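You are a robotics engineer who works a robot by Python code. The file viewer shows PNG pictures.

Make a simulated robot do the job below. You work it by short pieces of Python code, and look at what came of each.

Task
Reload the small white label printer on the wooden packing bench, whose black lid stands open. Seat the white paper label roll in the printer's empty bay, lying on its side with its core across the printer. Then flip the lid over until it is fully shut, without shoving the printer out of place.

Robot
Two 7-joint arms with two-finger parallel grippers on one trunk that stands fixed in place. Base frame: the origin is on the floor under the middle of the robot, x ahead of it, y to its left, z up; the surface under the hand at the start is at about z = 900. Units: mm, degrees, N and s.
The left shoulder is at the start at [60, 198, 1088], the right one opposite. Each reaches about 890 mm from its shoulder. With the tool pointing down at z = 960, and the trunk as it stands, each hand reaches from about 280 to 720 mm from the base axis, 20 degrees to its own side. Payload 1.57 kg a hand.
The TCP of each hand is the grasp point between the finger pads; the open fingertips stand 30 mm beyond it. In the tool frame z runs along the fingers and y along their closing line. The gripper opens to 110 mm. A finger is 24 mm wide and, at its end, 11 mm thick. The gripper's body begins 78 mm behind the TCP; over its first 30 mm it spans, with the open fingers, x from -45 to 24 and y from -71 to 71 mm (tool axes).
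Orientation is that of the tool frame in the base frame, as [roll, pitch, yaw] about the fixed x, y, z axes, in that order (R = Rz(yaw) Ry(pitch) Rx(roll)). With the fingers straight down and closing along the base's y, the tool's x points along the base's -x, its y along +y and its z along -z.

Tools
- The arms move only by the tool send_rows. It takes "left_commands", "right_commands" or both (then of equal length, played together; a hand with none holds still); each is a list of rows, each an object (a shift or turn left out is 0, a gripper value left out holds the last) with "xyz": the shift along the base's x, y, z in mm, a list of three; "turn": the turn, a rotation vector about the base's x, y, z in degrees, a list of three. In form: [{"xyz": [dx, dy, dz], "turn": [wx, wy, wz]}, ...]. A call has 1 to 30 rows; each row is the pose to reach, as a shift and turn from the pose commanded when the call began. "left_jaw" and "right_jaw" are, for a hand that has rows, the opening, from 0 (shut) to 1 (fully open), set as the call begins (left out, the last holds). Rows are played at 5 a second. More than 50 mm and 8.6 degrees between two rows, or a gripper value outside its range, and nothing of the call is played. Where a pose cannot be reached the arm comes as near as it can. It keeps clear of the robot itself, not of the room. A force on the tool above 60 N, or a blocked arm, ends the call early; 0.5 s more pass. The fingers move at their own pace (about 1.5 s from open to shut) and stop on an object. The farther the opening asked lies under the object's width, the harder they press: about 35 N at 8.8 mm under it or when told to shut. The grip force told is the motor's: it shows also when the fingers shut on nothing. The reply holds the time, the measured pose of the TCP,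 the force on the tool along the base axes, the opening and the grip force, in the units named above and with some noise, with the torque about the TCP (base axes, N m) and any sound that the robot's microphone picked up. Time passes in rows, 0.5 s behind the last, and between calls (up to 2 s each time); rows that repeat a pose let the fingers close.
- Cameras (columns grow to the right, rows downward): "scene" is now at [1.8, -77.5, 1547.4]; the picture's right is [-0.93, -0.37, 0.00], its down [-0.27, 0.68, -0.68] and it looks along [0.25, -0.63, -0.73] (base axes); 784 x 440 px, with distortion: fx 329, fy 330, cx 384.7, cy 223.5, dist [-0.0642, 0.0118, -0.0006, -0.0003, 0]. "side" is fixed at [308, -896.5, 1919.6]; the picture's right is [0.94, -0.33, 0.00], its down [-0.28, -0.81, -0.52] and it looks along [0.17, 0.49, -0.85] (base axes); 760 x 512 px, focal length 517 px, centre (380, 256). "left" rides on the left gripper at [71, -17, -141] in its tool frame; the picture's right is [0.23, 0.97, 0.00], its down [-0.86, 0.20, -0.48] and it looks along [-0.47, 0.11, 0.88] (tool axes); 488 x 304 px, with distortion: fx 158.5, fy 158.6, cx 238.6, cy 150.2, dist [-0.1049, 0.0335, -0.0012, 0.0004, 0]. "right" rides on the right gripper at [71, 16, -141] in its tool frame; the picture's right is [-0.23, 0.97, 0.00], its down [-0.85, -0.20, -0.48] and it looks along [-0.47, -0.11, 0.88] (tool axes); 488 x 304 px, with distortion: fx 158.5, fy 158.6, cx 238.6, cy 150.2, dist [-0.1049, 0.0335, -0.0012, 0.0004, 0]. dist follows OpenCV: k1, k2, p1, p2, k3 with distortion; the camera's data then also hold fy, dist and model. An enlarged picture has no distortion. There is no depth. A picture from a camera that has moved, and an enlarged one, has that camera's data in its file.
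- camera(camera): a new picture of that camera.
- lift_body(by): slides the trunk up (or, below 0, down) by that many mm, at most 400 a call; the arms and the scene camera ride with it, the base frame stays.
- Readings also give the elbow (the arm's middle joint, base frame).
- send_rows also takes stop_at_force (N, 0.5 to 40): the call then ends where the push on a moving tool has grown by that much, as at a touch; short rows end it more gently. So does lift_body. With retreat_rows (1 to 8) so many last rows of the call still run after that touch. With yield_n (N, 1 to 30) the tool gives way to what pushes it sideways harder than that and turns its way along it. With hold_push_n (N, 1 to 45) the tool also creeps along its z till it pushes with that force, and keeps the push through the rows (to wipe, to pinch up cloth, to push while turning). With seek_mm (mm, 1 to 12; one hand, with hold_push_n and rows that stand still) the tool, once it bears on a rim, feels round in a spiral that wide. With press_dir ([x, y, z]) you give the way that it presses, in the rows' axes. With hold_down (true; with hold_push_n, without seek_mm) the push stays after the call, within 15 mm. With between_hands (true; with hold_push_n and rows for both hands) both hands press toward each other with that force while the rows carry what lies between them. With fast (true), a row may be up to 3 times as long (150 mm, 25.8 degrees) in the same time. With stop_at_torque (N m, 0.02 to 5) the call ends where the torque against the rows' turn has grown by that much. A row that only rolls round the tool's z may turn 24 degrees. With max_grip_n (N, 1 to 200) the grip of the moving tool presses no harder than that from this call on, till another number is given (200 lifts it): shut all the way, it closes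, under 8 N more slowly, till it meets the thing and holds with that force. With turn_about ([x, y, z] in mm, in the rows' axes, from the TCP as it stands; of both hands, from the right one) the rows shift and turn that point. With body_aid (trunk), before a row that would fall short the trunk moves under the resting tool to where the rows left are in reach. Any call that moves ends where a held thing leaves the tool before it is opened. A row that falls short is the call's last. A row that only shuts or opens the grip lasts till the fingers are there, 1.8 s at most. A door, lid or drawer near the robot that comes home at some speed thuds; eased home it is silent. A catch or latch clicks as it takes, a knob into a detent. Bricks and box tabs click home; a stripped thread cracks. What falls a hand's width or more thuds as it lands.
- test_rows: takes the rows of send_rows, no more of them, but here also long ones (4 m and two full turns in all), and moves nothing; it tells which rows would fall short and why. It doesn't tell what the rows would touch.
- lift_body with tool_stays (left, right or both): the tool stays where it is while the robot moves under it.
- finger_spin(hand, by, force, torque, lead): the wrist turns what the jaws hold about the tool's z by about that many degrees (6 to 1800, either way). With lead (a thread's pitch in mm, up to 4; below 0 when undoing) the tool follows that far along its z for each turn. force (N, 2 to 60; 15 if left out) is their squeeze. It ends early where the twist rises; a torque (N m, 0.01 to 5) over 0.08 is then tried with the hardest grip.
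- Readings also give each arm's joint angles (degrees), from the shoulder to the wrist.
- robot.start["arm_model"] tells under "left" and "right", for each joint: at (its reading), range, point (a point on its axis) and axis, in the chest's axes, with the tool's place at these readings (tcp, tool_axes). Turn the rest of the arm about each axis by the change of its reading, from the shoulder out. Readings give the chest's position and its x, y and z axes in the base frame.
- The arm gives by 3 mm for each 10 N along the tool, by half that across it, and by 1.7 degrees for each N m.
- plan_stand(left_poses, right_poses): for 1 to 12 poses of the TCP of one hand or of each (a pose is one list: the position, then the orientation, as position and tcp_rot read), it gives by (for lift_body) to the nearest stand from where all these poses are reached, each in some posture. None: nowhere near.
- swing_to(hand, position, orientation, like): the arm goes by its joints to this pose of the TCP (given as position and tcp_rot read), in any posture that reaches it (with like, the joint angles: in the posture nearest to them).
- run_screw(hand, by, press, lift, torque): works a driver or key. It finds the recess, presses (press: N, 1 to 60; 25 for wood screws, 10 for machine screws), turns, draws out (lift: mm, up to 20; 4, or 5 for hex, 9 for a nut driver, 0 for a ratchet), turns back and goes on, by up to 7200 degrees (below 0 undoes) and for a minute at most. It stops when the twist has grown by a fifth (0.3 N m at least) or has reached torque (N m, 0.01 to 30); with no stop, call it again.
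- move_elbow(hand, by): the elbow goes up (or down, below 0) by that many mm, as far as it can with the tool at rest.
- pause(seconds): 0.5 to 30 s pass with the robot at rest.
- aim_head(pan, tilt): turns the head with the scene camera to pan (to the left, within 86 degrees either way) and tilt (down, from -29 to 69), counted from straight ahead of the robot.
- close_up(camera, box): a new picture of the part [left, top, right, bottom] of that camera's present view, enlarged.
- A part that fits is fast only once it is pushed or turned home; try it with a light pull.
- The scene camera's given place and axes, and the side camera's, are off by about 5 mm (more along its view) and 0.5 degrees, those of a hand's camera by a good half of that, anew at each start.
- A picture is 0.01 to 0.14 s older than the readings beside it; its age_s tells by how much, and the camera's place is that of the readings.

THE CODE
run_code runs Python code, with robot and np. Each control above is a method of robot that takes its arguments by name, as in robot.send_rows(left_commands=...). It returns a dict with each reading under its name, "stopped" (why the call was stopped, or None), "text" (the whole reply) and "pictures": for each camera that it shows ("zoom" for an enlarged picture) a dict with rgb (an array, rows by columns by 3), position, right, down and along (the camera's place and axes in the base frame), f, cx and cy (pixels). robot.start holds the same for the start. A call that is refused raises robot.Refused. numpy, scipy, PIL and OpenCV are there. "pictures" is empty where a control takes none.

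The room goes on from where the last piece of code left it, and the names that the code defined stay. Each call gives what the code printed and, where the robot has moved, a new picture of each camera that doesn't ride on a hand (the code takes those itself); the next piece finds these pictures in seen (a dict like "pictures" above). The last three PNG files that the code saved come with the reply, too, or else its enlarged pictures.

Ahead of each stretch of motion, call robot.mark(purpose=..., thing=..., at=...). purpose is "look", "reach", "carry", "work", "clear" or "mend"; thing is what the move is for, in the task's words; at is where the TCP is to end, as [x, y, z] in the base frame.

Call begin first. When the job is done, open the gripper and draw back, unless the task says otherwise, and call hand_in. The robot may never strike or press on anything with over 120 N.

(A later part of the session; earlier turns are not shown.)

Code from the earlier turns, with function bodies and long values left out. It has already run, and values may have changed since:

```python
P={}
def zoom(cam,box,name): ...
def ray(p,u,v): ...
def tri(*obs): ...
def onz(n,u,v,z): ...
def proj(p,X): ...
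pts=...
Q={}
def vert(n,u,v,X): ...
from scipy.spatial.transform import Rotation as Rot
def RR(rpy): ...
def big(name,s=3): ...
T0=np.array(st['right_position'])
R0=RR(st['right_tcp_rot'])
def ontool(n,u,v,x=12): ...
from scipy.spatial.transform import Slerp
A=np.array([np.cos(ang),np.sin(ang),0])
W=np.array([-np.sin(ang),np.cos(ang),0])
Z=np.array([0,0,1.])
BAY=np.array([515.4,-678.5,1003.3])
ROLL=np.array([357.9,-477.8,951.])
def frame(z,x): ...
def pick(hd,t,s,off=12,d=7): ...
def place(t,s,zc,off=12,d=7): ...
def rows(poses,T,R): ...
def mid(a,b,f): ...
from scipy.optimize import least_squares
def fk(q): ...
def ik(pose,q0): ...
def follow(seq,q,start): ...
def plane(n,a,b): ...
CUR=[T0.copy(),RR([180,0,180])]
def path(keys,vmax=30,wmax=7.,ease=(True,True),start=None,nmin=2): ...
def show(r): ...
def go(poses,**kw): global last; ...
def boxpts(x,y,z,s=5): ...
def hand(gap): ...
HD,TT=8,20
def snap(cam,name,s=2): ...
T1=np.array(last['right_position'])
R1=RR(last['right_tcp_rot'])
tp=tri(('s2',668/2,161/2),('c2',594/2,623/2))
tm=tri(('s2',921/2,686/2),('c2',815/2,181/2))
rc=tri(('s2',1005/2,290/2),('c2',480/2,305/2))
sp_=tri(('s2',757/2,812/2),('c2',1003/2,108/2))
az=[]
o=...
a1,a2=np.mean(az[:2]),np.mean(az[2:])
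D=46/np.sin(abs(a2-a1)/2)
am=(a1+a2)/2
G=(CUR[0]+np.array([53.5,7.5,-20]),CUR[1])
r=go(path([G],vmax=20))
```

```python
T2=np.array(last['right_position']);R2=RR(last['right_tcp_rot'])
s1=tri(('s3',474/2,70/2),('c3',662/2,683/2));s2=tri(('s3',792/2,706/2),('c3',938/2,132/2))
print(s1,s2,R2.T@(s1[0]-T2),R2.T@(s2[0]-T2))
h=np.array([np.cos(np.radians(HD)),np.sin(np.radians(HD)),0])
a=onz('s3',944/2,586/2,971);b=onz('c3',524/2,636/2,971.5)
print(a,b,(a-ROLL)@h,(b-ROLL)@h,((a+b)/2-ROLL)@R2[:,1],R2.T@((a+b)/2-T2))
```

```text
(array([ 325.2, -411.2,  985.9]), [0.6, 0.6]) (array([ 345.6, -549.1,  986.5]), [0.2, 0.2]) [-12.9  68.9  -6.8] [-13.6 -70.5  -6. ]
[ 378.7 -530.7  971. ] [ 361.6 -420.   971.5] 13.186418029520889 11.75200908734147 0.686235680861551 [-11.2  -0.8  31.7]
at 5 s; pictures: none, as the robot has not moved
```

```python
r=go([tuple(CUR)],right_jaw=0.0)
zoom('side',[280,295,390,390],'s4');big('s4',2)
zoom('right',[150,35,340,185],'r4');big('r4',2)
```

```text
{'stopped': None, 'time_s': 6.5, 'right_position': [335.1, -479.9, 972.0], 'right_tcp_rot': [-180.0, 69.7, -172.2], 'right_ft_force': [-2.0, -0.2, 0.4], 'right_mean force': [0.11, -0.51, 0.32], 'right_torque': [-0.06, 0.0, -0.07], 'right_finger_gap': 91.6, 'right_grip_force': 34.8, 'right_joint angles': [44.5, 5.3, -37.6, 134.3, 83.2, 71.3, -157.1], 'right_elbow': [85.0, -355.0, 1353.6], "right joints allow a turn about the tool's z of": [330.0, -10.0], 'chest position': [1.0, -1.2, 1088.9]}
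  > right joints allow a turn about the tool's z of: [330.0, -10.0]
aim [ 336.  -480.9  970.7] err [-0.9  1.   1.3] [-0.   0.3 -0.2]
s4 (512, 760, 3) {'position': array([ 308. , -896.5, 1919.6]), 'right': array([ 0.9, -0.3,  0. ]), 'down': array([-0.3, -0.8, -0.5]), 'along': array([ 0.2,  0.5, -0.9]), 'f': 2788.7, 'cx': 622.5, 'cy': -210.2, 'age_s': 0.081}
r4 (308, 488, 3) {'position': array([ 177.7, -485.4,  952.2]), 'right': array([-0.1,  1. ,  0.2]), 'down': array([-0.1, -0.2,  1. ]), 'along': array([1. , 0. , 0.1]), 'f': 304.8, 'cx': 230.4, 'cy': 237.9, 'age_s': 0.044}
at 7 s; pictures: scene, side, s4.png, r4.png
```

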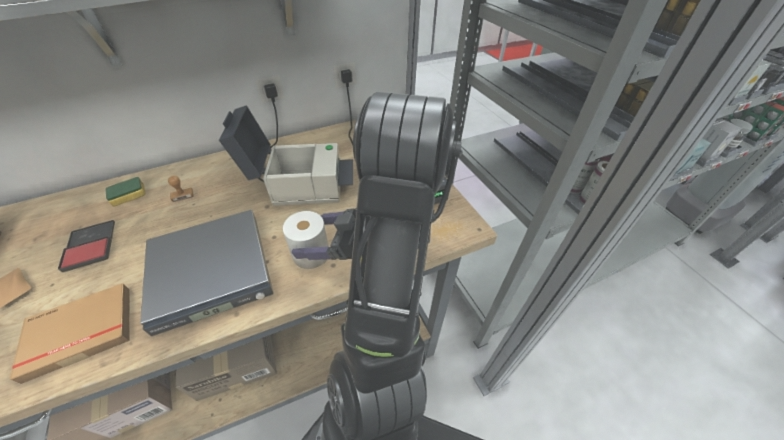

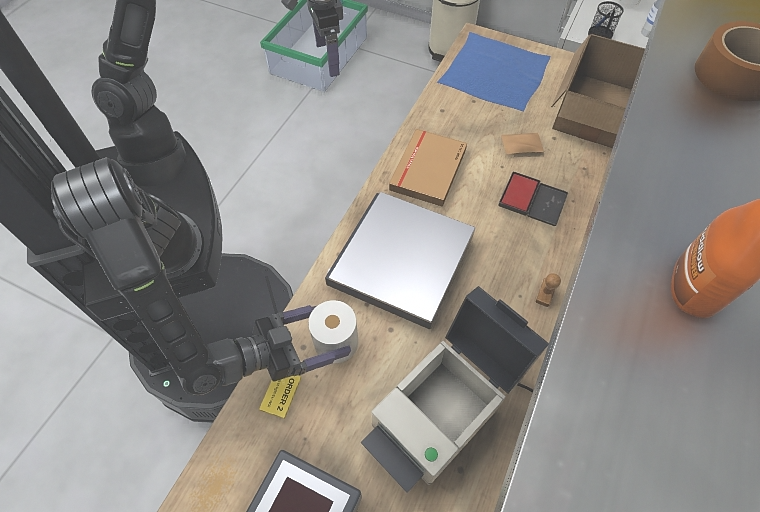

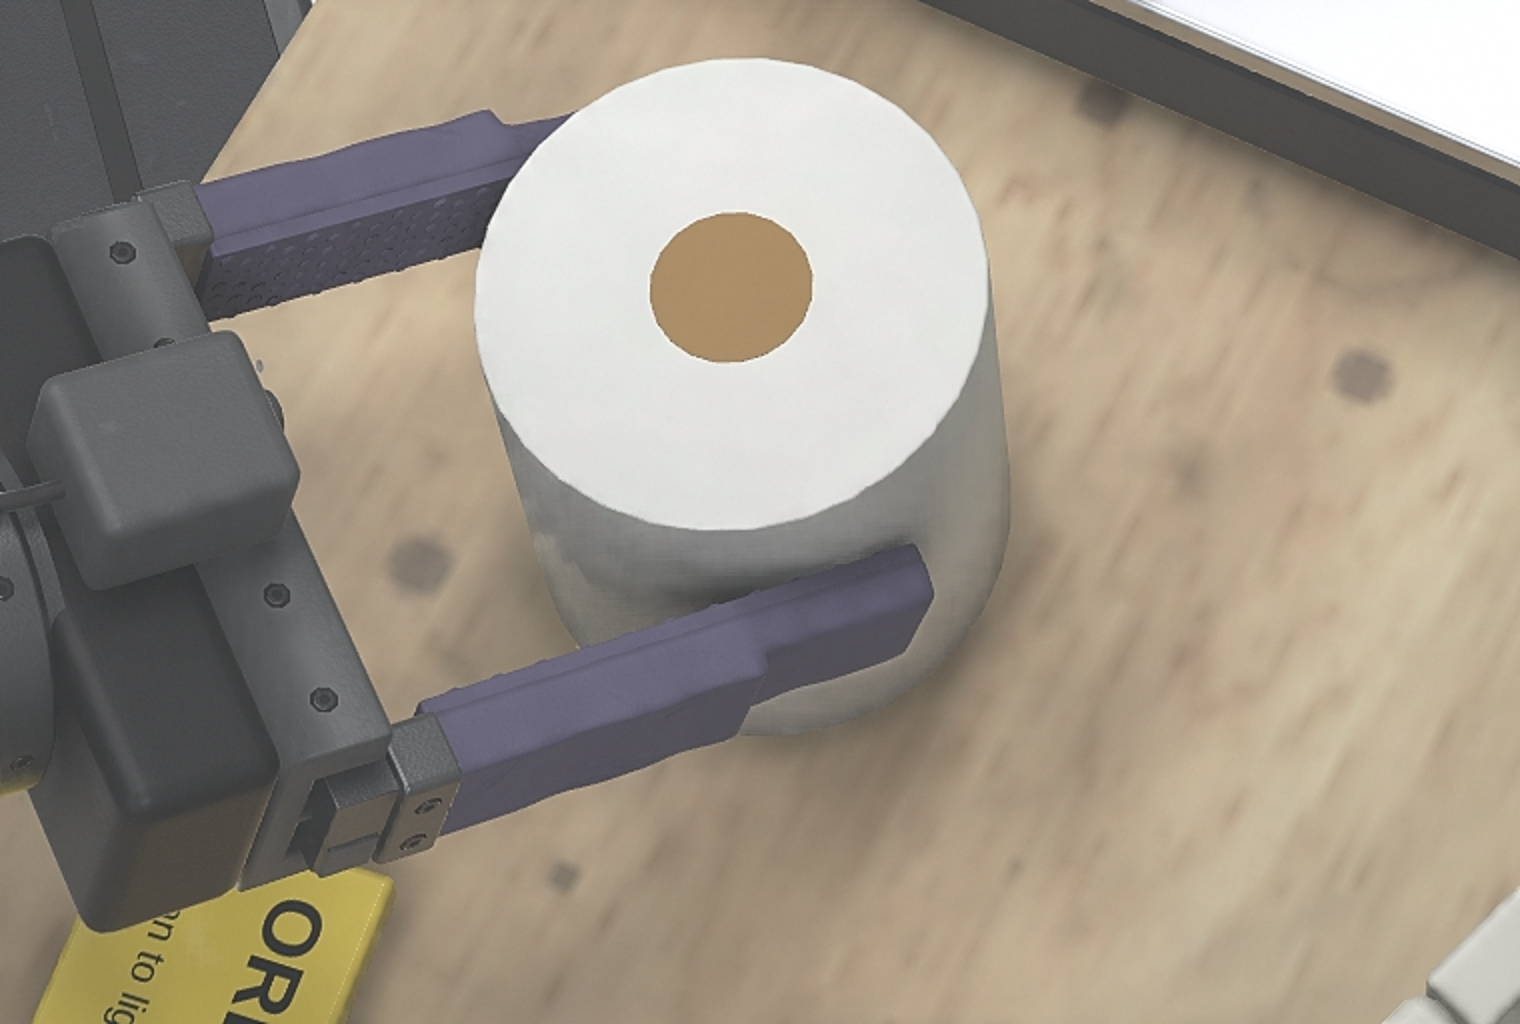

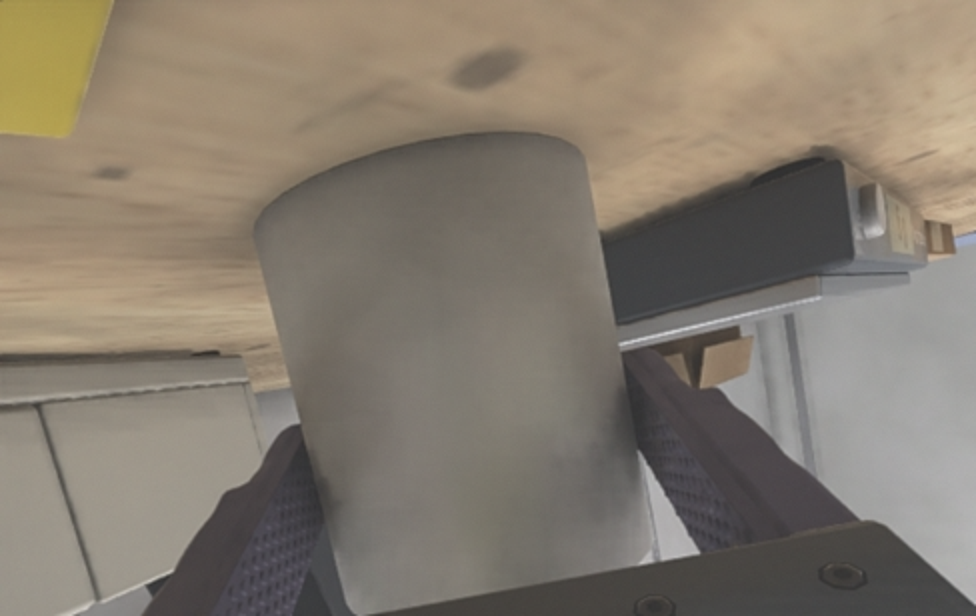

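```python
PF=np.c_[A,W,Z]
def toP(X): return (np.asarray(X)-np.array([*BAY[:2],0]))@PF
def frP(a,w,z): return np.array([*BAY[:2],0])+PF@np.array([a,w,z])
for k,(a,b) in pts.items(): print(k,toP(tri(('sp',*a),('cp',*b))[0]))
HG=np.array([69.8,0,1004.6]);LID0=104.
def lidaxes(th):
    t=np.radians(th);return np.array([-np.cos(t),0,np.sin(t)]),np.array([np.sin(t),0,np.cos(t)])
def toL(X,th):
    e1,e2=lidaxes(th);q=toP(X)-HG;return np.stack([q@e1,q[...,1],q@e2],-1)
for k,(a,b) in pts.items():
    if 'lid' in k: print(k,toL(tri(('sp',*a),('cp',*b))[0],LID0))
for X in ([626.2,-594.8,1140.7],[650.8,-646.8,1140.5],[621.6,-596.1,1126.4],[647.,-649.8,1126.6]): print('tab',toL(X,LID0))
def dbox(q,lo,hi):
    lo=np.array(lo);hi=np.array(hi);d=np.maximum(lo-q,q-hi);return (np.linalg.norm(np.maximum(d,0),axis=1)+np.minimum(d.max(1),0)).min()
cT=G[1].T@(ROLL-G[0]);axT=G[1].T@Z;print(cT,axT)
rp=np.array([ROLL+[46*np.cos(u),46*np.sin(u),z] for u in np.linspace(0,6.28,40) for z in np.linspace(-52,52,9)])
H=hand(91.6);H['roll']=(rp-G[0])@G[1]
RP=place(TT,-1,1000)[1]
def byroll(c,R): return (c-R@cT,R)
sl=Slerp([0,1],Rot.from_matrix([G[1],RP]))
k1=byroll(ROLL+[3,-3,40],sl(.04).as_matrix())
k2=byroll(frP(-42,190,1058),sl(.36).as_matrix())
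k3=byroll(frP(-17,80,1080),sl(.78).as_matrix())
OV=byroll(frP(0,0,1066),RP)
pp=path([k1,k2,k3,OV],vmax=28,wmax=7);print(len(pp))
def clear(pp,H,th=LID0):
    for i,(p,R) in enumerate(pp):
        o={}
        for k,v in H.items():
            X=v@R.T+p
            o[k]=(round(dbox(toP(X),(-125,-74,899),(65,74,1004))),round(dbox(toL(X,th if np.isscalar(th) else th[i]),(0,-75,0),(132,75,40))),round(X[:,2].min()))
        print(toP(p),o)
clear(pp,H)
print(robot.test_rows(right_commands=rows(pp+[byroll(frP(0,0,980),RP)],*CUR))['text'])
```

```text
button [-101.   -48.2 1007.9]
near back top outer [  64.3   73.2 1006.1]
far back top outer [  65.   -74.  1003.2]
near wall front outer [ -59.5   72.1 1002.4]
far wall front outer [ -58.8  -73.7 1004.1]
front near top [-125.3   72.2 1002.3]
front far top [-123.   -73.2 1003.5]
lid rim near front [ 103.2   73.  1130.9]
lid rim far front [ 103.7  -72.4 1133. ]
lid top near front [ 139.8   73.3 1123.3]
lid rim near back [  72.2   74.1 1007.4]
lid rim far back [  72.5  -75.3 1005.9]
hinge near [  70.1   45.2 1004.4]
hinge far [  69.4  -45.9 1004.8]
lid rim near front [130.6  73.    1.9]
lid rim far front [132.8 -72.4   1.8]
lid top near front [132.1  73.3  39.2]
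lid rim near back [ 3.3 74.1  1.6]
lid rim far back [  1.9 -75.3   2.3]
tab [148.1  28.3  31.3]
tab [147.9 -29.2  31.3]
tab [133.   29.1  30.1]
tab [133.2 -30.3  30.1]
[11.   0.  27.5] [-0.9  0.  -0.3]
22
[-77.3 254.5 980.1] {'f+': (215, 239, 958), 'f-': (117, 177, 959), 'body': (139, 261, 984), 'cam': (223, 347, 925), 'wrist': (202, 334, 985), 'roll': (128, 168, 908)}
[-76.4 252.8 998.5] {'f+': (215, 237, 974), 'f-': (116, 173, 978), 'body': (139, 261, 1002), 'cam': (218, 343, 945), 'wrist': (202, 334, 1005), 'roll': (125, 167, 924)}
[ -74.5  248.8 1022.5] {'f+': (212, 235, 995), 'f-': (113, 169, 1003), 'body': (136, 258, 1026), 'cam': (211, 337, 973), 'wrist': (200, 331, 1033), 'roll': (120, 163, 945)}
[ -72.   242.6 1041.2] {'f+': (207, 233, 1010), 'f-': (109, 165, 1023), 'body': (133, 252, 1045), 'cam': (202, 331, 997), 'wrist': (194, 324, 1056), 'roll': (111, 157, 960)}
[ -68.8  234.7 1055.4] {'f+': (200, 229, 1020), 'f-': (106, 158, 1039), 'body': (133, 242, 1060), 'cam': (189, 324, 1020), 'wrist': (189, 314, 1077), 'roll': (101, 149, 971)}
[ -65.2  225.4 1066.1] {'f+': (191, 224, 1026), 'f-': (103, 149, 1051), 'body': (136, 229, 1072), 'cam': (175, 314, 1040), 'wrist': (185, 300, 1096), 'roll': (88, 140, 977)}
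[ -61.3  215.1 1074.1] {'f+': (180, 216, 1030), 'f-': (101, 140, 1061), 'body': (142, 215, 1083), 'cam': (163, 303, 1061), 'wrist': (185, 286, 1114), 'roll': (76, 130, 982)}
[ -57.1  204.2 1080.4] {'f+': (168, 207, 1033), 'f-': (99, 130, 1068), 'body': (150, 200, 1093), 'cam': (155, 291, 1080), 'wrist': (189, 272, 1131), 'roll': (65, 120, 986)}
[ -52.8  193.1 1085.8] {'f+': (155, 199, 1036), 'f-': (97, 120, 1074), 'body': (159, 187, 1102), 'cam': (154, 278, 1100), 'wrist': (196, 259, 1148), 'roll': (56, 111, 990)}
[ -48.6  182.  1091. ] {'f+': (142, 190, 1039), 'f-': (96, 110, 1080), 'body': (165, 174, 1112), 'cam': (158, 266, 1119), 'wrist': (204, 247, 1163), 'roll': (49, 102, 995)}
[ -44.3  170.7 1095.7] {'f+': (130, 181, 1043), 'f-': (96, 100, 1085), 'body': (168, 163, 1122), 'cam': (165, 253, 1138), 'wrist': (210, 236, 1179), 'roll': (43, 95, 1000)}
[ -40.   159.  1099.8] {'f+': (117, 173, 1048), 'f-': (95, 91, 1088), 'body': (170, 153, 1131), 'cam': (173, 240, 1156), 'wrist': (215, 225, 1193), 'roll': (36, 88, 1005)}
[ -35.7  146.9 1103.1] {'f+': (104, 165, 1052), 'f-': (93, 81, 1091), 'body': (169, 142, 1140), 'cam': (180, 228, 1173), 'wrist': (219, 215, 1206), 'roll': (29, 81, 1010)}
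[ -31.4  134.2 1105.5] {'f+': (92, 157, 1055), 'f-': (92, 72, 1093), 'body': (167, 131, 1147), 'cam': (189, 216, 1188), 'wrist': (223, 204, 1217), 'roll': (21, 75, 1014)}
[ -27.   120.7 1106.8] {'f+': (80, 149, 1059), 'f-': (90, 62, 1093), 'body': (165, 120, 1154), 'cam': (200, 204, 1201), 'wrist': (227, 193, 1227), 'roll': (15, 68, 1018)}
[ -22.6  106.2 1106.8] {'f+': (70, 142, 1061), 'f-': (88, 53, 1092), 'body': (163, 107, 1160), 'cam': (209, 193, 1213), 'wrist': (233, 181, 1235), 'roll': (16, 61, 1020)}
[ -18.1   90.6 1105.3] {'f+': (62, 135, 1061), 'f-': (83, 46, 1087), 'body': (163, 94, 1159), 'cam': (214, 181, 1218), 'wrist': (237, 168, 1233), 'roll': (18, 54, 1022)}
[ -13.6   73.9 1102.3] {'f+': (58, 130, 1060), 'f-': (77, 40, 1081), 'body': (163, 80, 1157), 'cam': (217, 168, 1221), 'wrist': (237, 153, 1230), 'roll': (19, 48, 1023)}
[  -9.1   56.3 1098.2] {'f+': (55, 128, 1059), 'f-': (69, 35, 1073), 'body': (158, 65, 1153), 'cam': (219, 155, 1223), 'wrist': (232, 137, 1225), 'roll': (18, 43, 1022)}
[  -4.5   38.2 1093.3] {'f+': (53, 127, 1057), 'f-': (61, 30, 1065), 'body': (150, 49, 1150), 'cam': (218, 140, 1222), 'wrist': (223, 120, 1219), 'roll': (17, 39, 1021)}
[  -1.5   25.9 1089.9] {'f+': (52, 125, 1056), 'f-': (55, 26, 1059), 'body': (145, 39, 1147), 'cam': (218, 131, 1222), 'wrist': (216, 109, 1214), 'roll': (16, 37, 1020)}
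[   0.    19.7 1088.1] {'f+': (52, 125, 1056), 'f-': (52, 25, 1056), 'body': (143, 35, 1146), 'cam': (217, 126, 1221), 'wrist': (213, 103, 1212), 'roll': (16, 37, 1020)}
every row is in reach
at 7 s; pictures: scene, side
```

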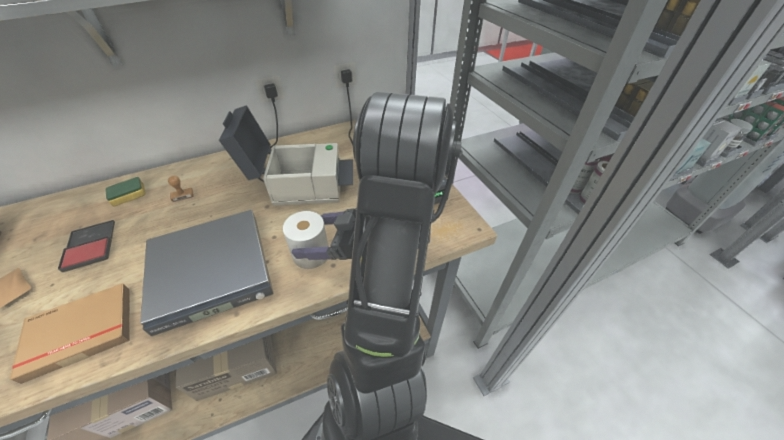

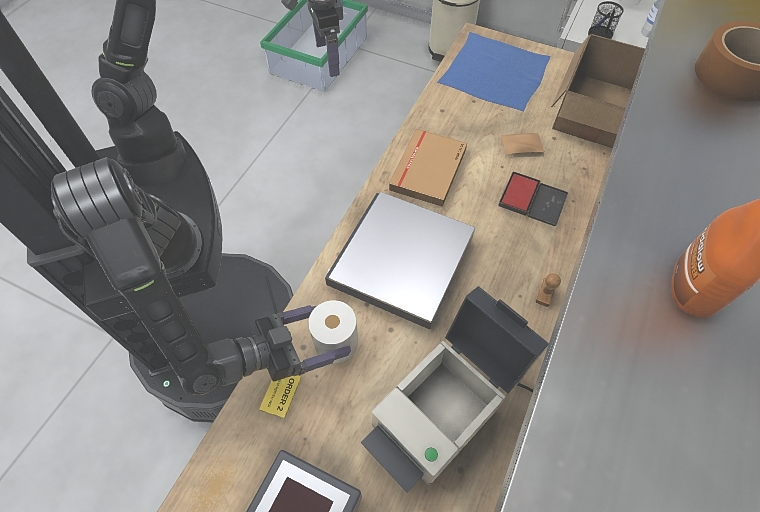

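```python
k2=byroll(frP(-42,190,1063),sl(.36).as_matrix())
k3=byroll(frP(-17,80,1085),sl(.78).as_matrix())
pp=path([k1,k2,k3,OV],vmax=28,wmax=7)
t=robot.test_rows(right_commands=rows(pp,*CUR))['text'];print(t)
assert 'every row' in t
robot.mark(purpose='carry',thing='white paper label roll',at=[float(v) for v in byroll(frP(0,0,980),RP)[0]])
r=go(pp)
zoom('side',[365,290,555,450],'s5');big('s5',2)
zoom('scene',[225,105,365,205],'c5');big('c5',2)
zoom('right',[150,35,340,185],'r5');big('r5',3)
```

```text
every row is in reach
{'stopped': None, 'time_s': 11.5, 'right_position': [506.0, -659.0, 1088.1], 'right_tcp_rot': [-179.7, -19.9, -64.7], 'right_ft_force': [-0.2, -0.6, -4.4], 'right_torque': [0.05, 0.04, -0.01], 'right_finger_gap': 91.6, 'right_grip_force': 34.6, 'right_joint angles': [25.8, 27.4, -15.9, 54.0, -16.8, 68.6, -153.1], 'right_elbow': [212.8, -363.0, 1304.2], "right joints allow a turn about the tool's z of": [350.0, -20.0], 'chest position': [2.0, -1.2, 1089.5]}
  > right joints allow a turn about the tool's z of: [350.0, -20.0]
aim [ 507.  -660.7 1088.1] err [-1.   1.7  0. ] [ 0.2 -0.2  0.1]
s5 (512, 760, 3) {'position': array([ 308. , -896.5, 1919.6]), 'right': array([ 0.9, -0.3,  0. ]), 'down': array([-0.3, -0.8, -0.5]), 'along': array([ 0.2,  0.5, -0.9]), 'f': 1655.8, 'cx': 124.0, 'cy': -108.8, 'age_s': 0.089}
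c5 (443, 784, 3) {'position': array([   3.3,  -78.3, 1547.3]), 'right': array([-0.9, -0.4,  0. ]), 'down': array([-0.3,  0.7, -0.7]), 'along': array([ 0.2, -0.6, -0.7]), 'f': 1425.2, 'cx': 788.2, 'cy': 523.1, 'age_s': 0.043}
r5 (308, 488, 3) {'position': array([ 498.7, -684.4, 1243.2]), 'right': array([-1. , -0.2, -0.1]), 'down': array([-0.2,  1. ,  0.2]), 'along': array([ 0. ,  0.2, -1. ]), 'f': 304.8, 'cx': 230.4, 'cy': 237.9, 'age_s': 0.019}
at 12 s; pictures: scene, side, s5.png, c5.png, r5.png
```

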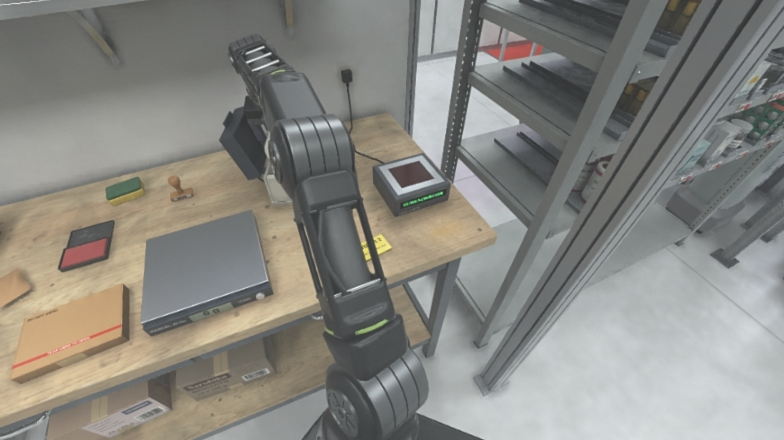

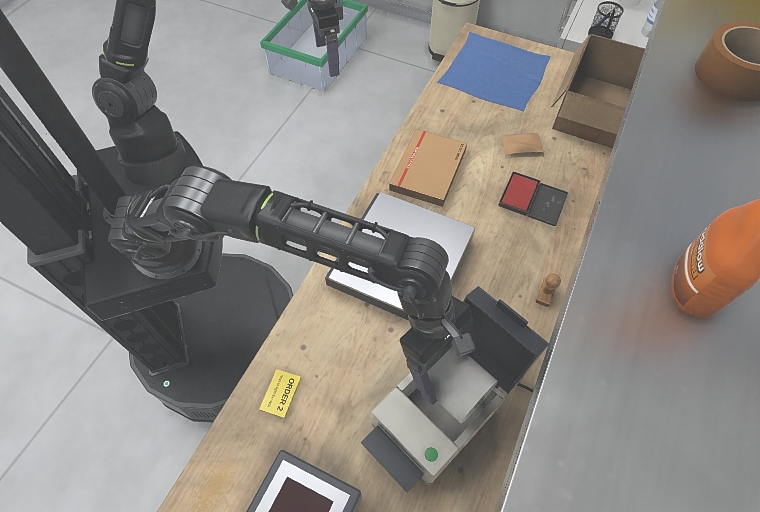

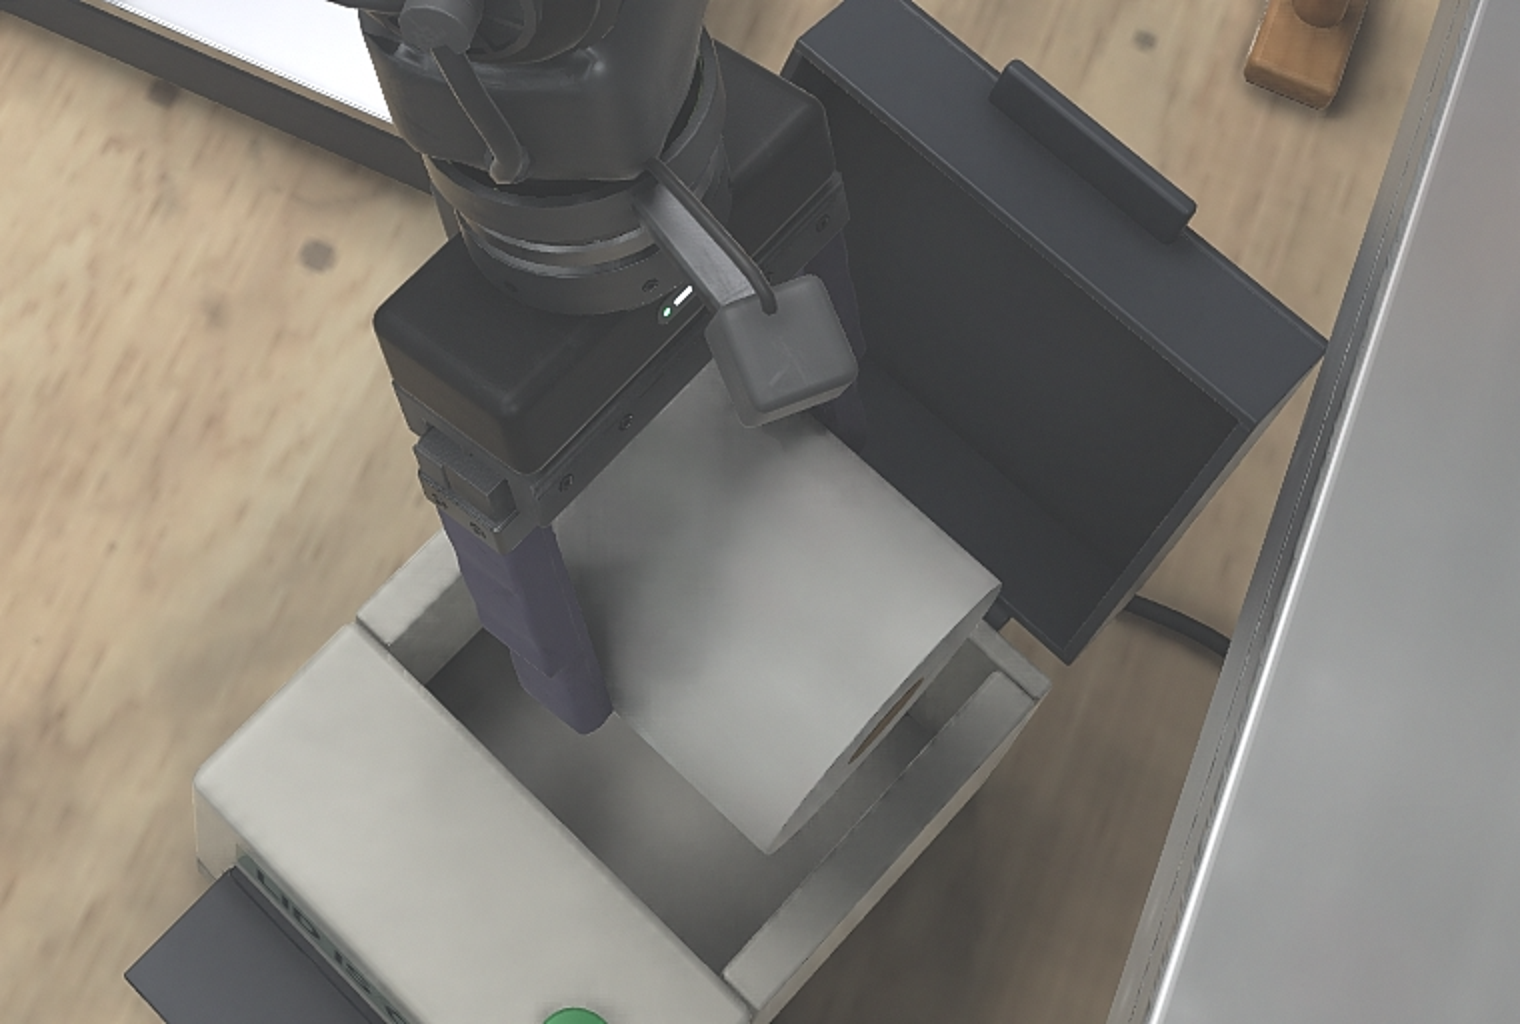

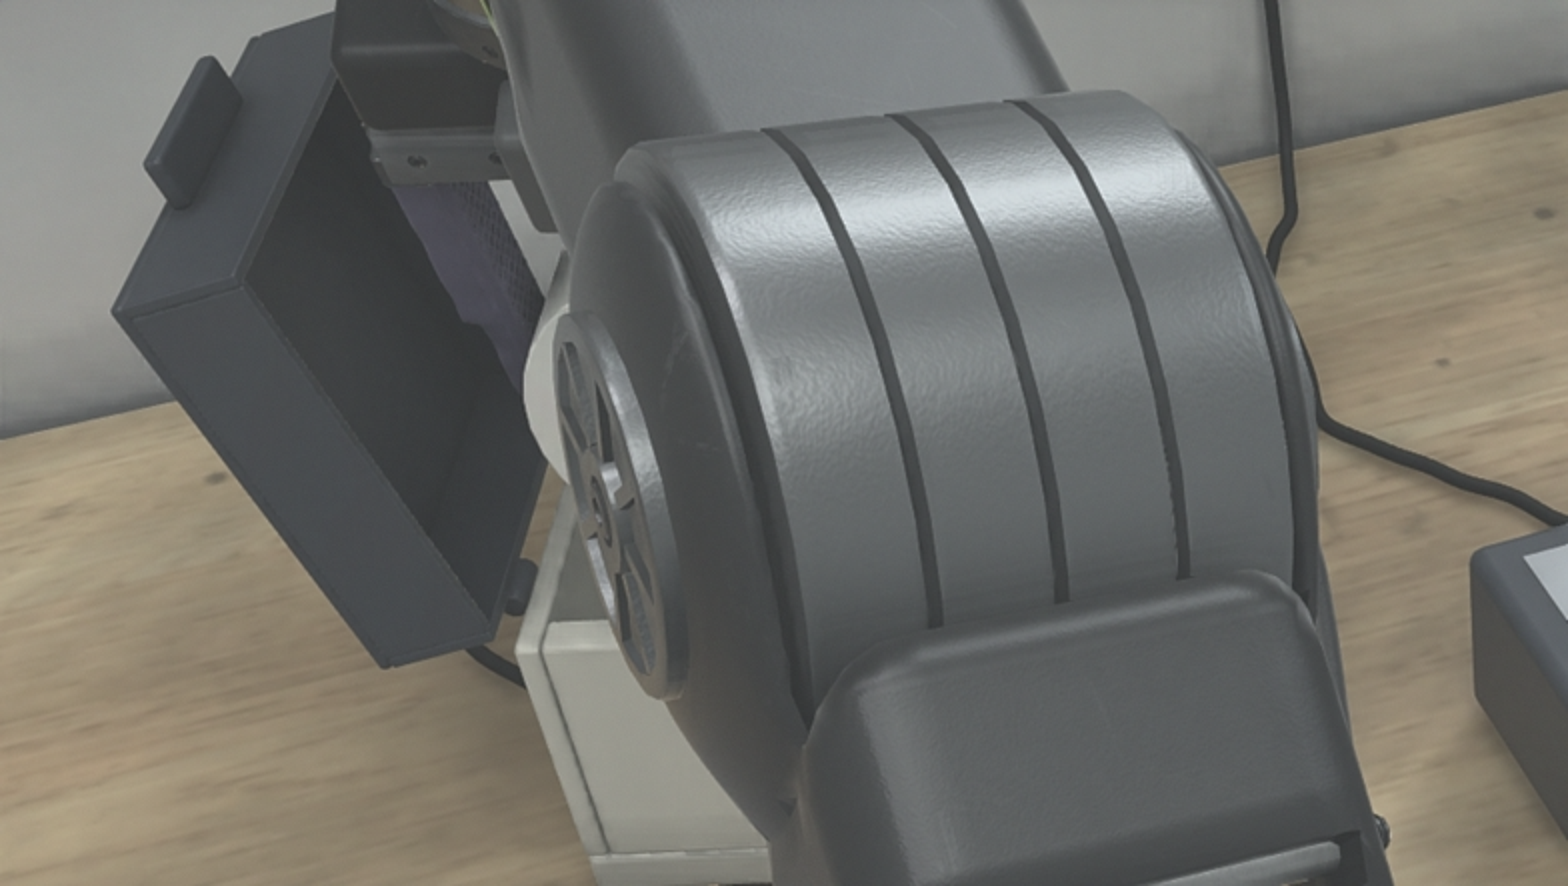

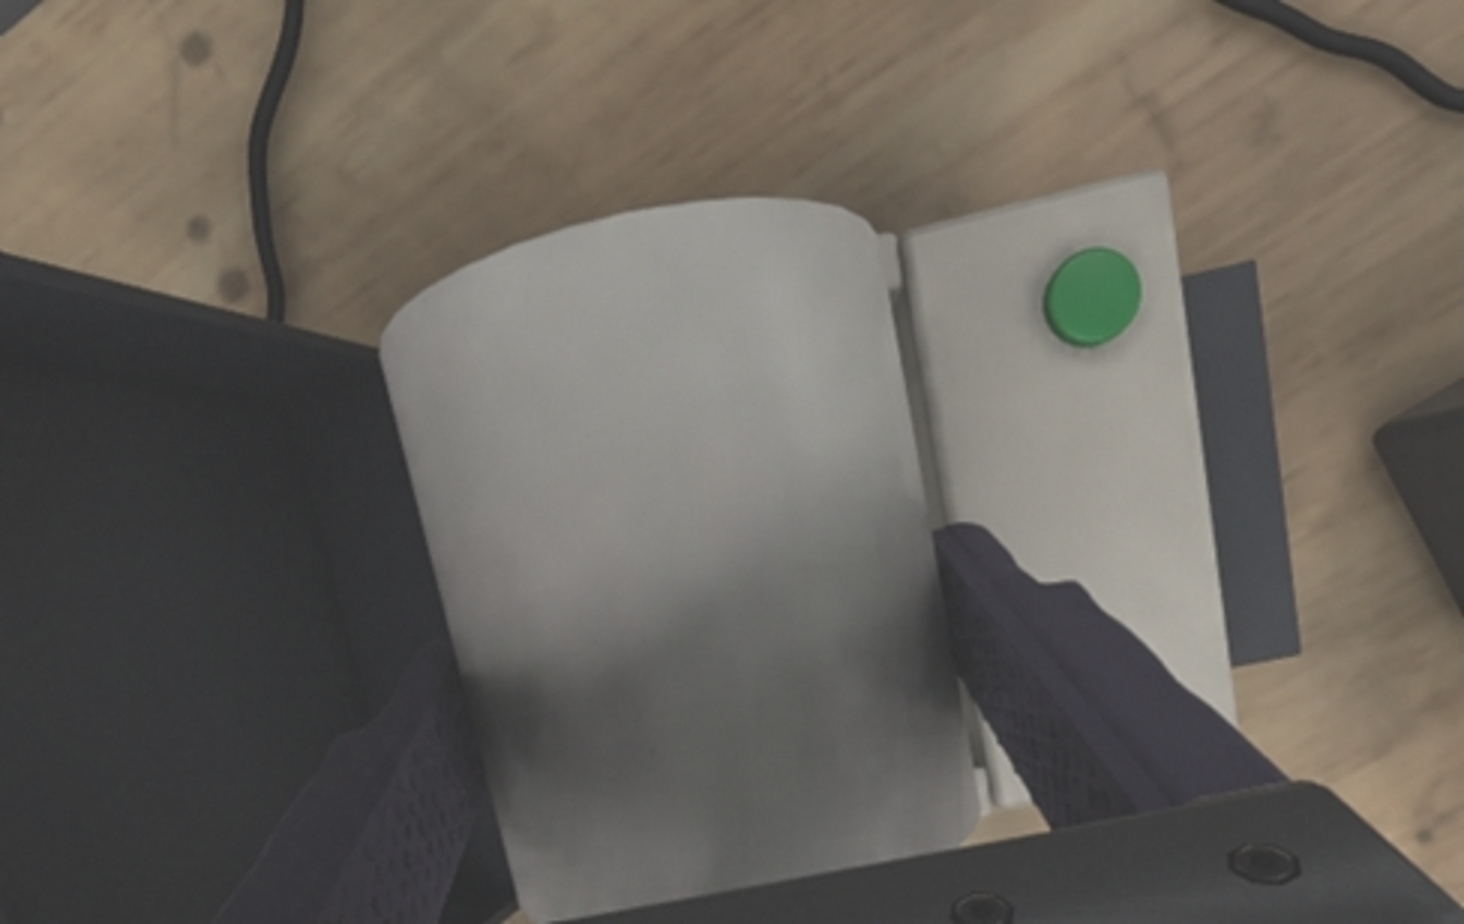

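```python
T5=np.array(last['right_position']);R5=RR(last['right_tcp_rot'])
print('roll by readings',toP(T5+R5@cT),PF.T@(R5@axT)*100)
for z in (1064,1066): print('far end side cam',toP(onz('s5',886/2,721/2,z)))
print('deck edge hand cam',[toP(onz('r5',u/3,v/3,1003.3)) for u,v in [(902,238),(946,520),(992,805),(1165,172),(1236,722)]],'button',toP(onz('r5',1094/3,295/3,1008)))
# roll axis from silhouettes in both cameras
def ldist(o,d,c,ax):
    n=np.cross(d,ax);return abs((o-c)@n)/np.linalg.norm(n)
obs=[('r5',384/3,375/3),('r5',512/3,880/3),('r5',885/3,265/3),('r5',972/3,760/3),('s5',620/2,716/2),('s5',762/2,848/2),('s5',830/2,430/2),('s5',996/2,580/2)]
def res(x,obs):
    c=frP(x[0],0,x[1]);ax=W+A*x[2]+Z*x[3];ax/=np.linalg.norm(ax)
    return [ldist(*ray(P[n],u,v),c,ax)-45.8 for n,u,v in obs]
for ob in (obs,obs[:4]):
    s=least_squares(res,[0,1066,0,0],args=(ob,));print(s.x[:2],np.degrees(s.x[2:]),s.fun)
print('button 2cam',toP(tri(('sp',327,410),('r5',1094/3,295/3))[0]))
print('scene check',toP(onz('c5',545/2,622/2,1003.3)),toP(Q['nb']))
```

```text
roll by readings [  -0.    2. 1066.] [ -0.2 100.    0.2]
far end side cam [   4.7  -53.4 1064. ]
far end side cam [   4.1  -53.5 1066. ]
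deck edge hand cam [array([ -65.1,  -67.7, 1003.3]), array([ -63.8,    0.4, 1003.3]), array([ -62.9,   75.6, 1003.3]), array([-126.6,  -67.3, 1003.3]), array([-125.9,   65.8, 1003.3])] button [-105.2  -43.3 1008. ]
[  -0.9 1073.1] [-0.6 -3.3] [-5.1 -2.2  0.3  0.1 -2.5 -2.   2.8  0.5]
[  -2.3 1066.1] [0.1 0. ] [-0. -0. -0. -0.]
button 2cam [-102.9  -45.5 1010.9]
scene check [  59.4   61.6 1003.3] [  58.3   62.6 1003.6]
at 12 s; pictures: none, as the robot has not moved
```

```python
tg=(CUR[0]-2.5*A+1.5*W-45*Z,CUR[1])
r=go(path([tg],vmax=14))
print(toP(np.array(r['right_position'])))
zoom('side',[390,345,500,440],'s6');big('s6',2)
zoom('right',[150,35,340,185],'r6');big('r6',3)
zoom('right',[255,95,325,165],'r6b');big('r6b',2)
```

```text
{'stopped': None, 'time_s': 13.7, 'right_position': [503.2, -659.8, 1044.4], 'right_tcp_rot': [-179.7, -19.8, -64.8], 'right_ft_force': [-0.7, -0.2, -4.3], 'right_torque': [0.11, 0.01, 0.03], 'right_finger_gap': 91.6, 'right_grip_force': 35.2, 'right_joint angles': [26.5, 27.0, -16.1, 61.8, -17.3, 61.1, -151.5], 'right_elbow': [207.0, -367.3, 1301.4], "right joints allow a turn about the tool's z of": [350.0, -20.0], 'chest position': [2.0, -1.2, 1089.5]}
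  > right joints allow a turn about the tool's z of: [350.0, -20.0]
aim [ 504.1 -660.4 1043.1] err [-0.9  0.6  1.3] [ 0.3 -0.2  0. ]
[  -3.    22.1 1044.4]
s6 (512, 760, 3) {'position': array([ 308. , -896.5, 1919.6]), 'right': array([ 0.9, -0.3,  0. ]), 'down': array([-0.3, -0.8, -0.5]), 'along': array([ 0.2,  0.5, -0.9]), 'f': 2788.7, 'cx': 29.7, 'cy': -479.7, 'age_s': 0.093}
r6 (308, 488, 3) {'position': array([ 496.9, -684.3, 1200.1]), 'right': array([-1. , -0.2, -0.1]), 'down': array([-0.2,  1. ,  0.2]), 'along': array([ 0. ,  0.2, -1. ]), 'f': 304.8, 'cx': 230.4, 'cy': 237.9, 'age_s': 0.022}
r6b (308, 488, 3) {'position': array([ 496.9, -684.3, 1200.1]), 'right': array([-1. , -0.2, -0.1]), 'down': array([-0.2,  1. ,  0.2]), 'along': array([ 0. ,  0.2, -1. ]), 'f': 672.7, 'cx': 18.1, 'cy': 243.1, 'age_s': 0.022}
at 14 s; pictures: scene, side, s6.png, r6.png, r6b.png
```

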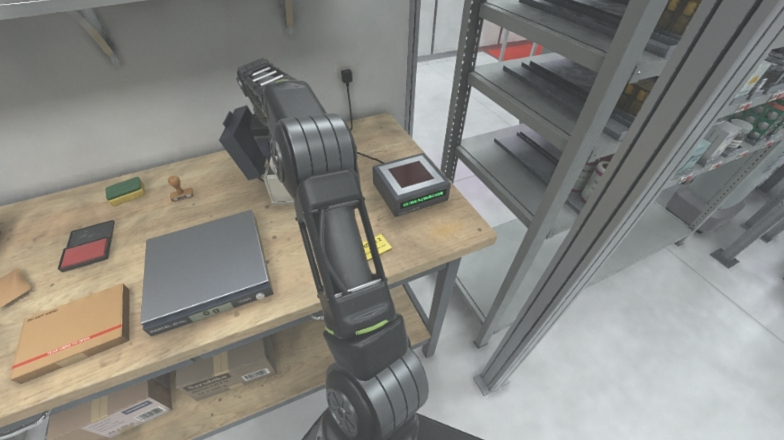

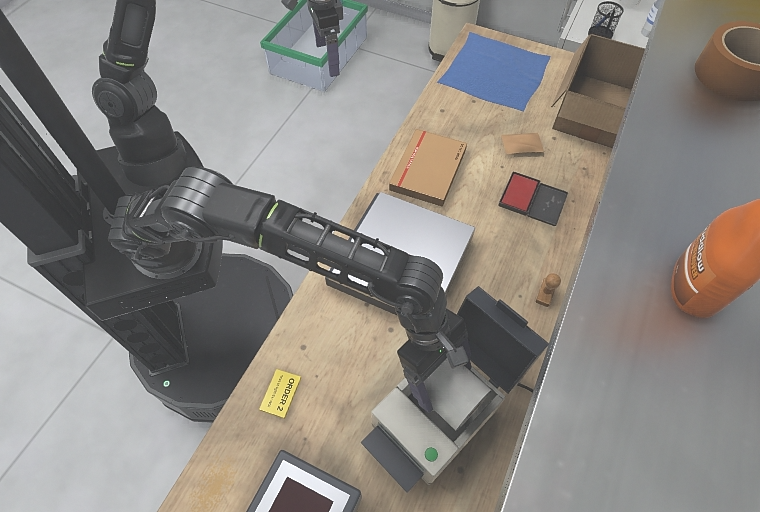

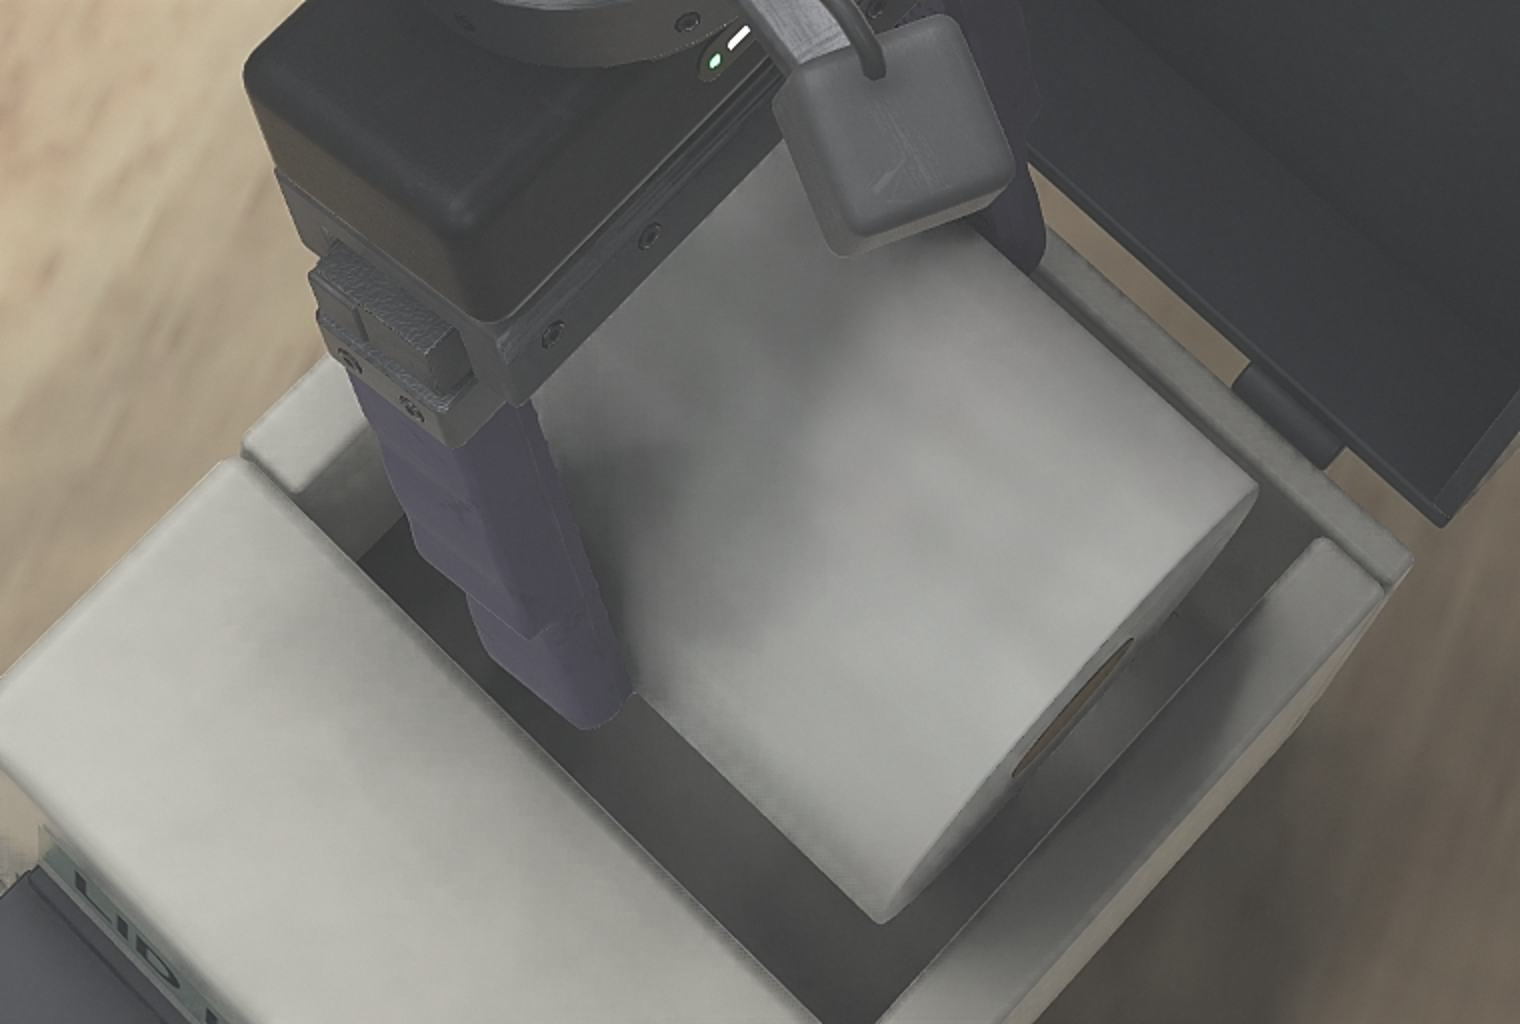

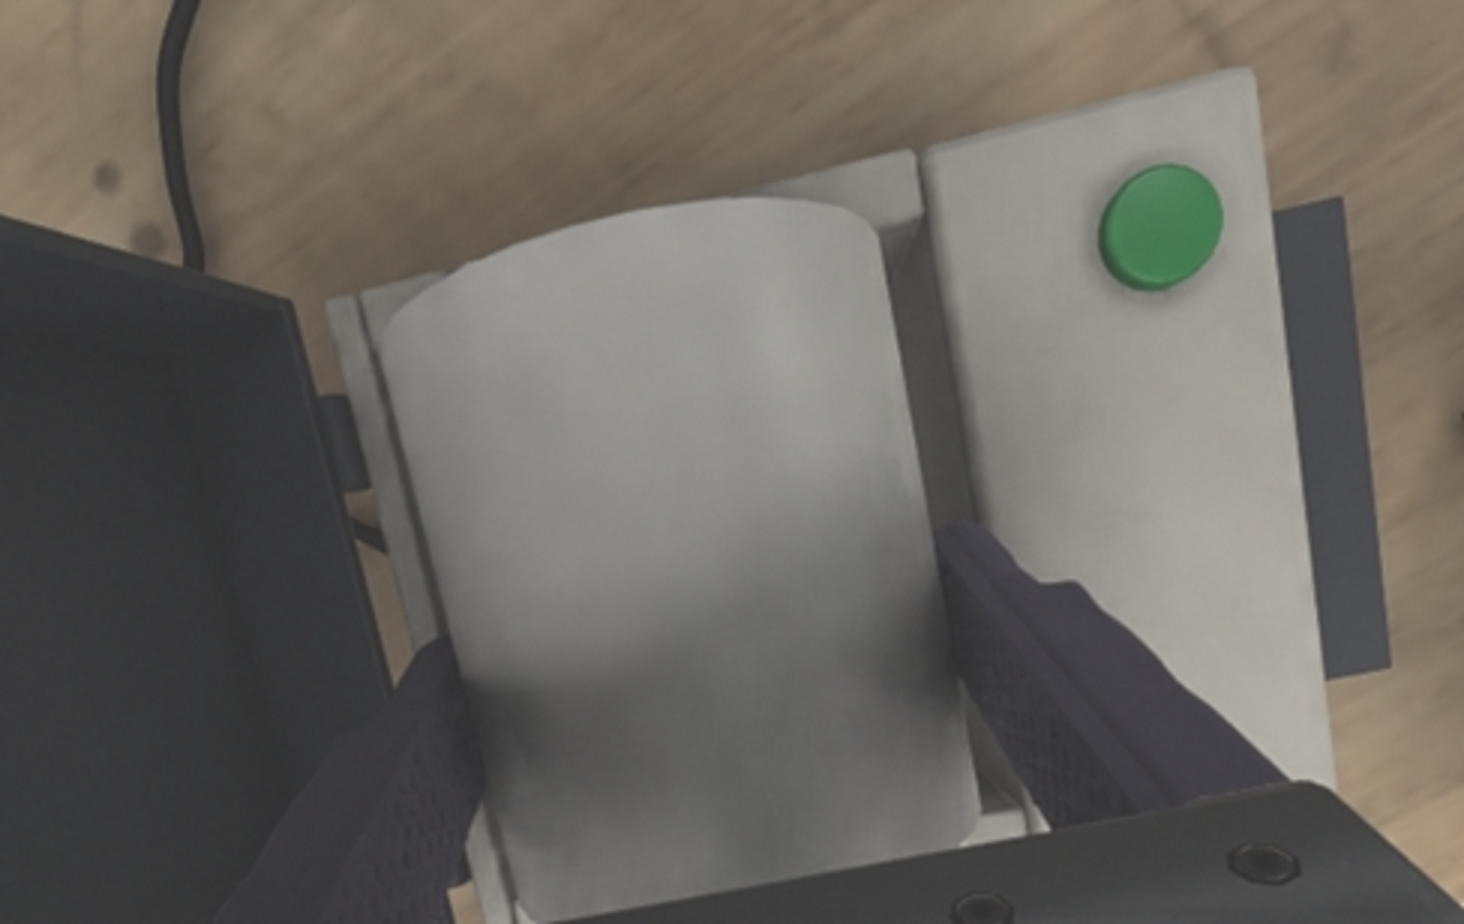

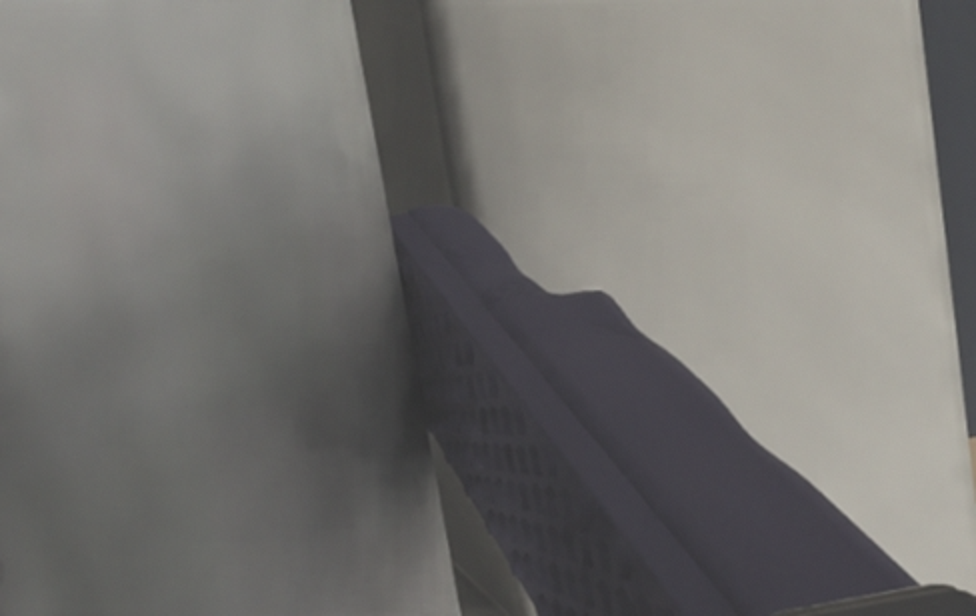

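```python
for z in (1003.3,1006):
    print(z,[toP(onz('r6',u/3,v/3,z)) for u,v in [(360,297),(440,625),(512,900),(918,155),(972,515),(1028,822)]])
obs=[('r6',384/3,375/3),('r6',512/3,880/3),('r6',885/3,265/3),('r6',972/3,760/3)]
s=least_squares(res,[0,1022,0,0],args=(obs,));print(s.x[:2],np.degrees(s.x[2:]))
print('far end side cam',toP(onz('s6',1073/2,707/2,1022)))
```

```text
1003.3 [array([  53.1,  -69.8, 1003.3]), array([  54. ,    0.1, 1003.3]), array([  53.6,   64.8, 1003.3]), array([ -63.4,  -68.4, 1003.3]), array([ -62. ,    1.7, 1003.3]), array([ -62.8,   68.5, 1003.3])]
1006 [array([  52.1,  -68.8, 1006. ]), array([  53. ,    0.2, 1006. ]), array([  52.6,   63.9, 1006. ]), array([ -62.8,  -67.4, 1006. ]), array([ -61.5,    1.8, 1006. ]), array([ -62.2,   67.6, 1006. ])]
[  -3.6 1023.1] [0.1 0.1]
far end side cam [   1.3  -52.6 1022. ]
at 14 s; pictures: none, as the robot has not moved
```

```python
k=(CUR[0]-0.8*A-5*Z,CUR[1]);p0=k[0]
pp=[k]+[(p0-d*Z,CUR[1]) for d in (5,10,15,20,25,29,32,33.5)]
r=go(pp,stop_at_force=4)
print(toP(np.array(r['right_position'])))
zoom('side',[390,345,500,440],'s7');big('s7',2)
zoom('right',[150,35,340,185],'r7');big('r7',3)
```

```text
{'stopped': None, 'time_s': 15.9, 'right_position': [500.5, -661.0, 1005.8], 'right_tcp_rot': [-179.7, -19.9, -64.8], 'right_ft_force': [0.0, 0.1, -4.5], 'right_torque': [0.07, 0.02, 0.03], 'right_finger_gap': 91.6, 'right_grip_force': 34.9, 'right_joint angles': [27.3, 27.8, -16.3, 66.8, -17.6, 55.2, -150.5], 'right_elbow': [209.6, -369.3, 1301.5], "right joints allow a turn about the tool's z of": [350.0, -30.0], 'chest position': [2.0, -1.2, 1089.5]}
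  > right joints allow a turn about the tool's z of: [350.0, -30.0]
aim [ 503.4 -660.7 1004.6] err [-2.9 -0.3  1.2] [ 0.2 -0.2  0. ]
[  -6.    22.2 1005.8]
s7 (512, 760, 3) {'position': array([ 308. , -896.5, 1919.6]), 'right': array([ 0.9, -0.3,  0. ]), 'down': array([-0.3, -0.8, -0.5]), 'along': array([ 0.2,  0.5, -0.9]), 'f': 2788.7, 'cx': 29.7, 'cy': -479.7, 'age_s': 0.046}
r7 (308, 488, 3) {'position': array([ 494.1, -684.9, 1161.3]), 'right': array([-1. , -0.2, -0.1]), 'down': array([-0.2,  1. ,  0.2]), 'along': array([ 0. ,  0.2, -1. ]), 'f': 304.8, 'cx': 230.4, 'cy': 237.9, 'age_s': 0.042}
at 16 s; pictures: scene, side, s7.png, r7.png
```

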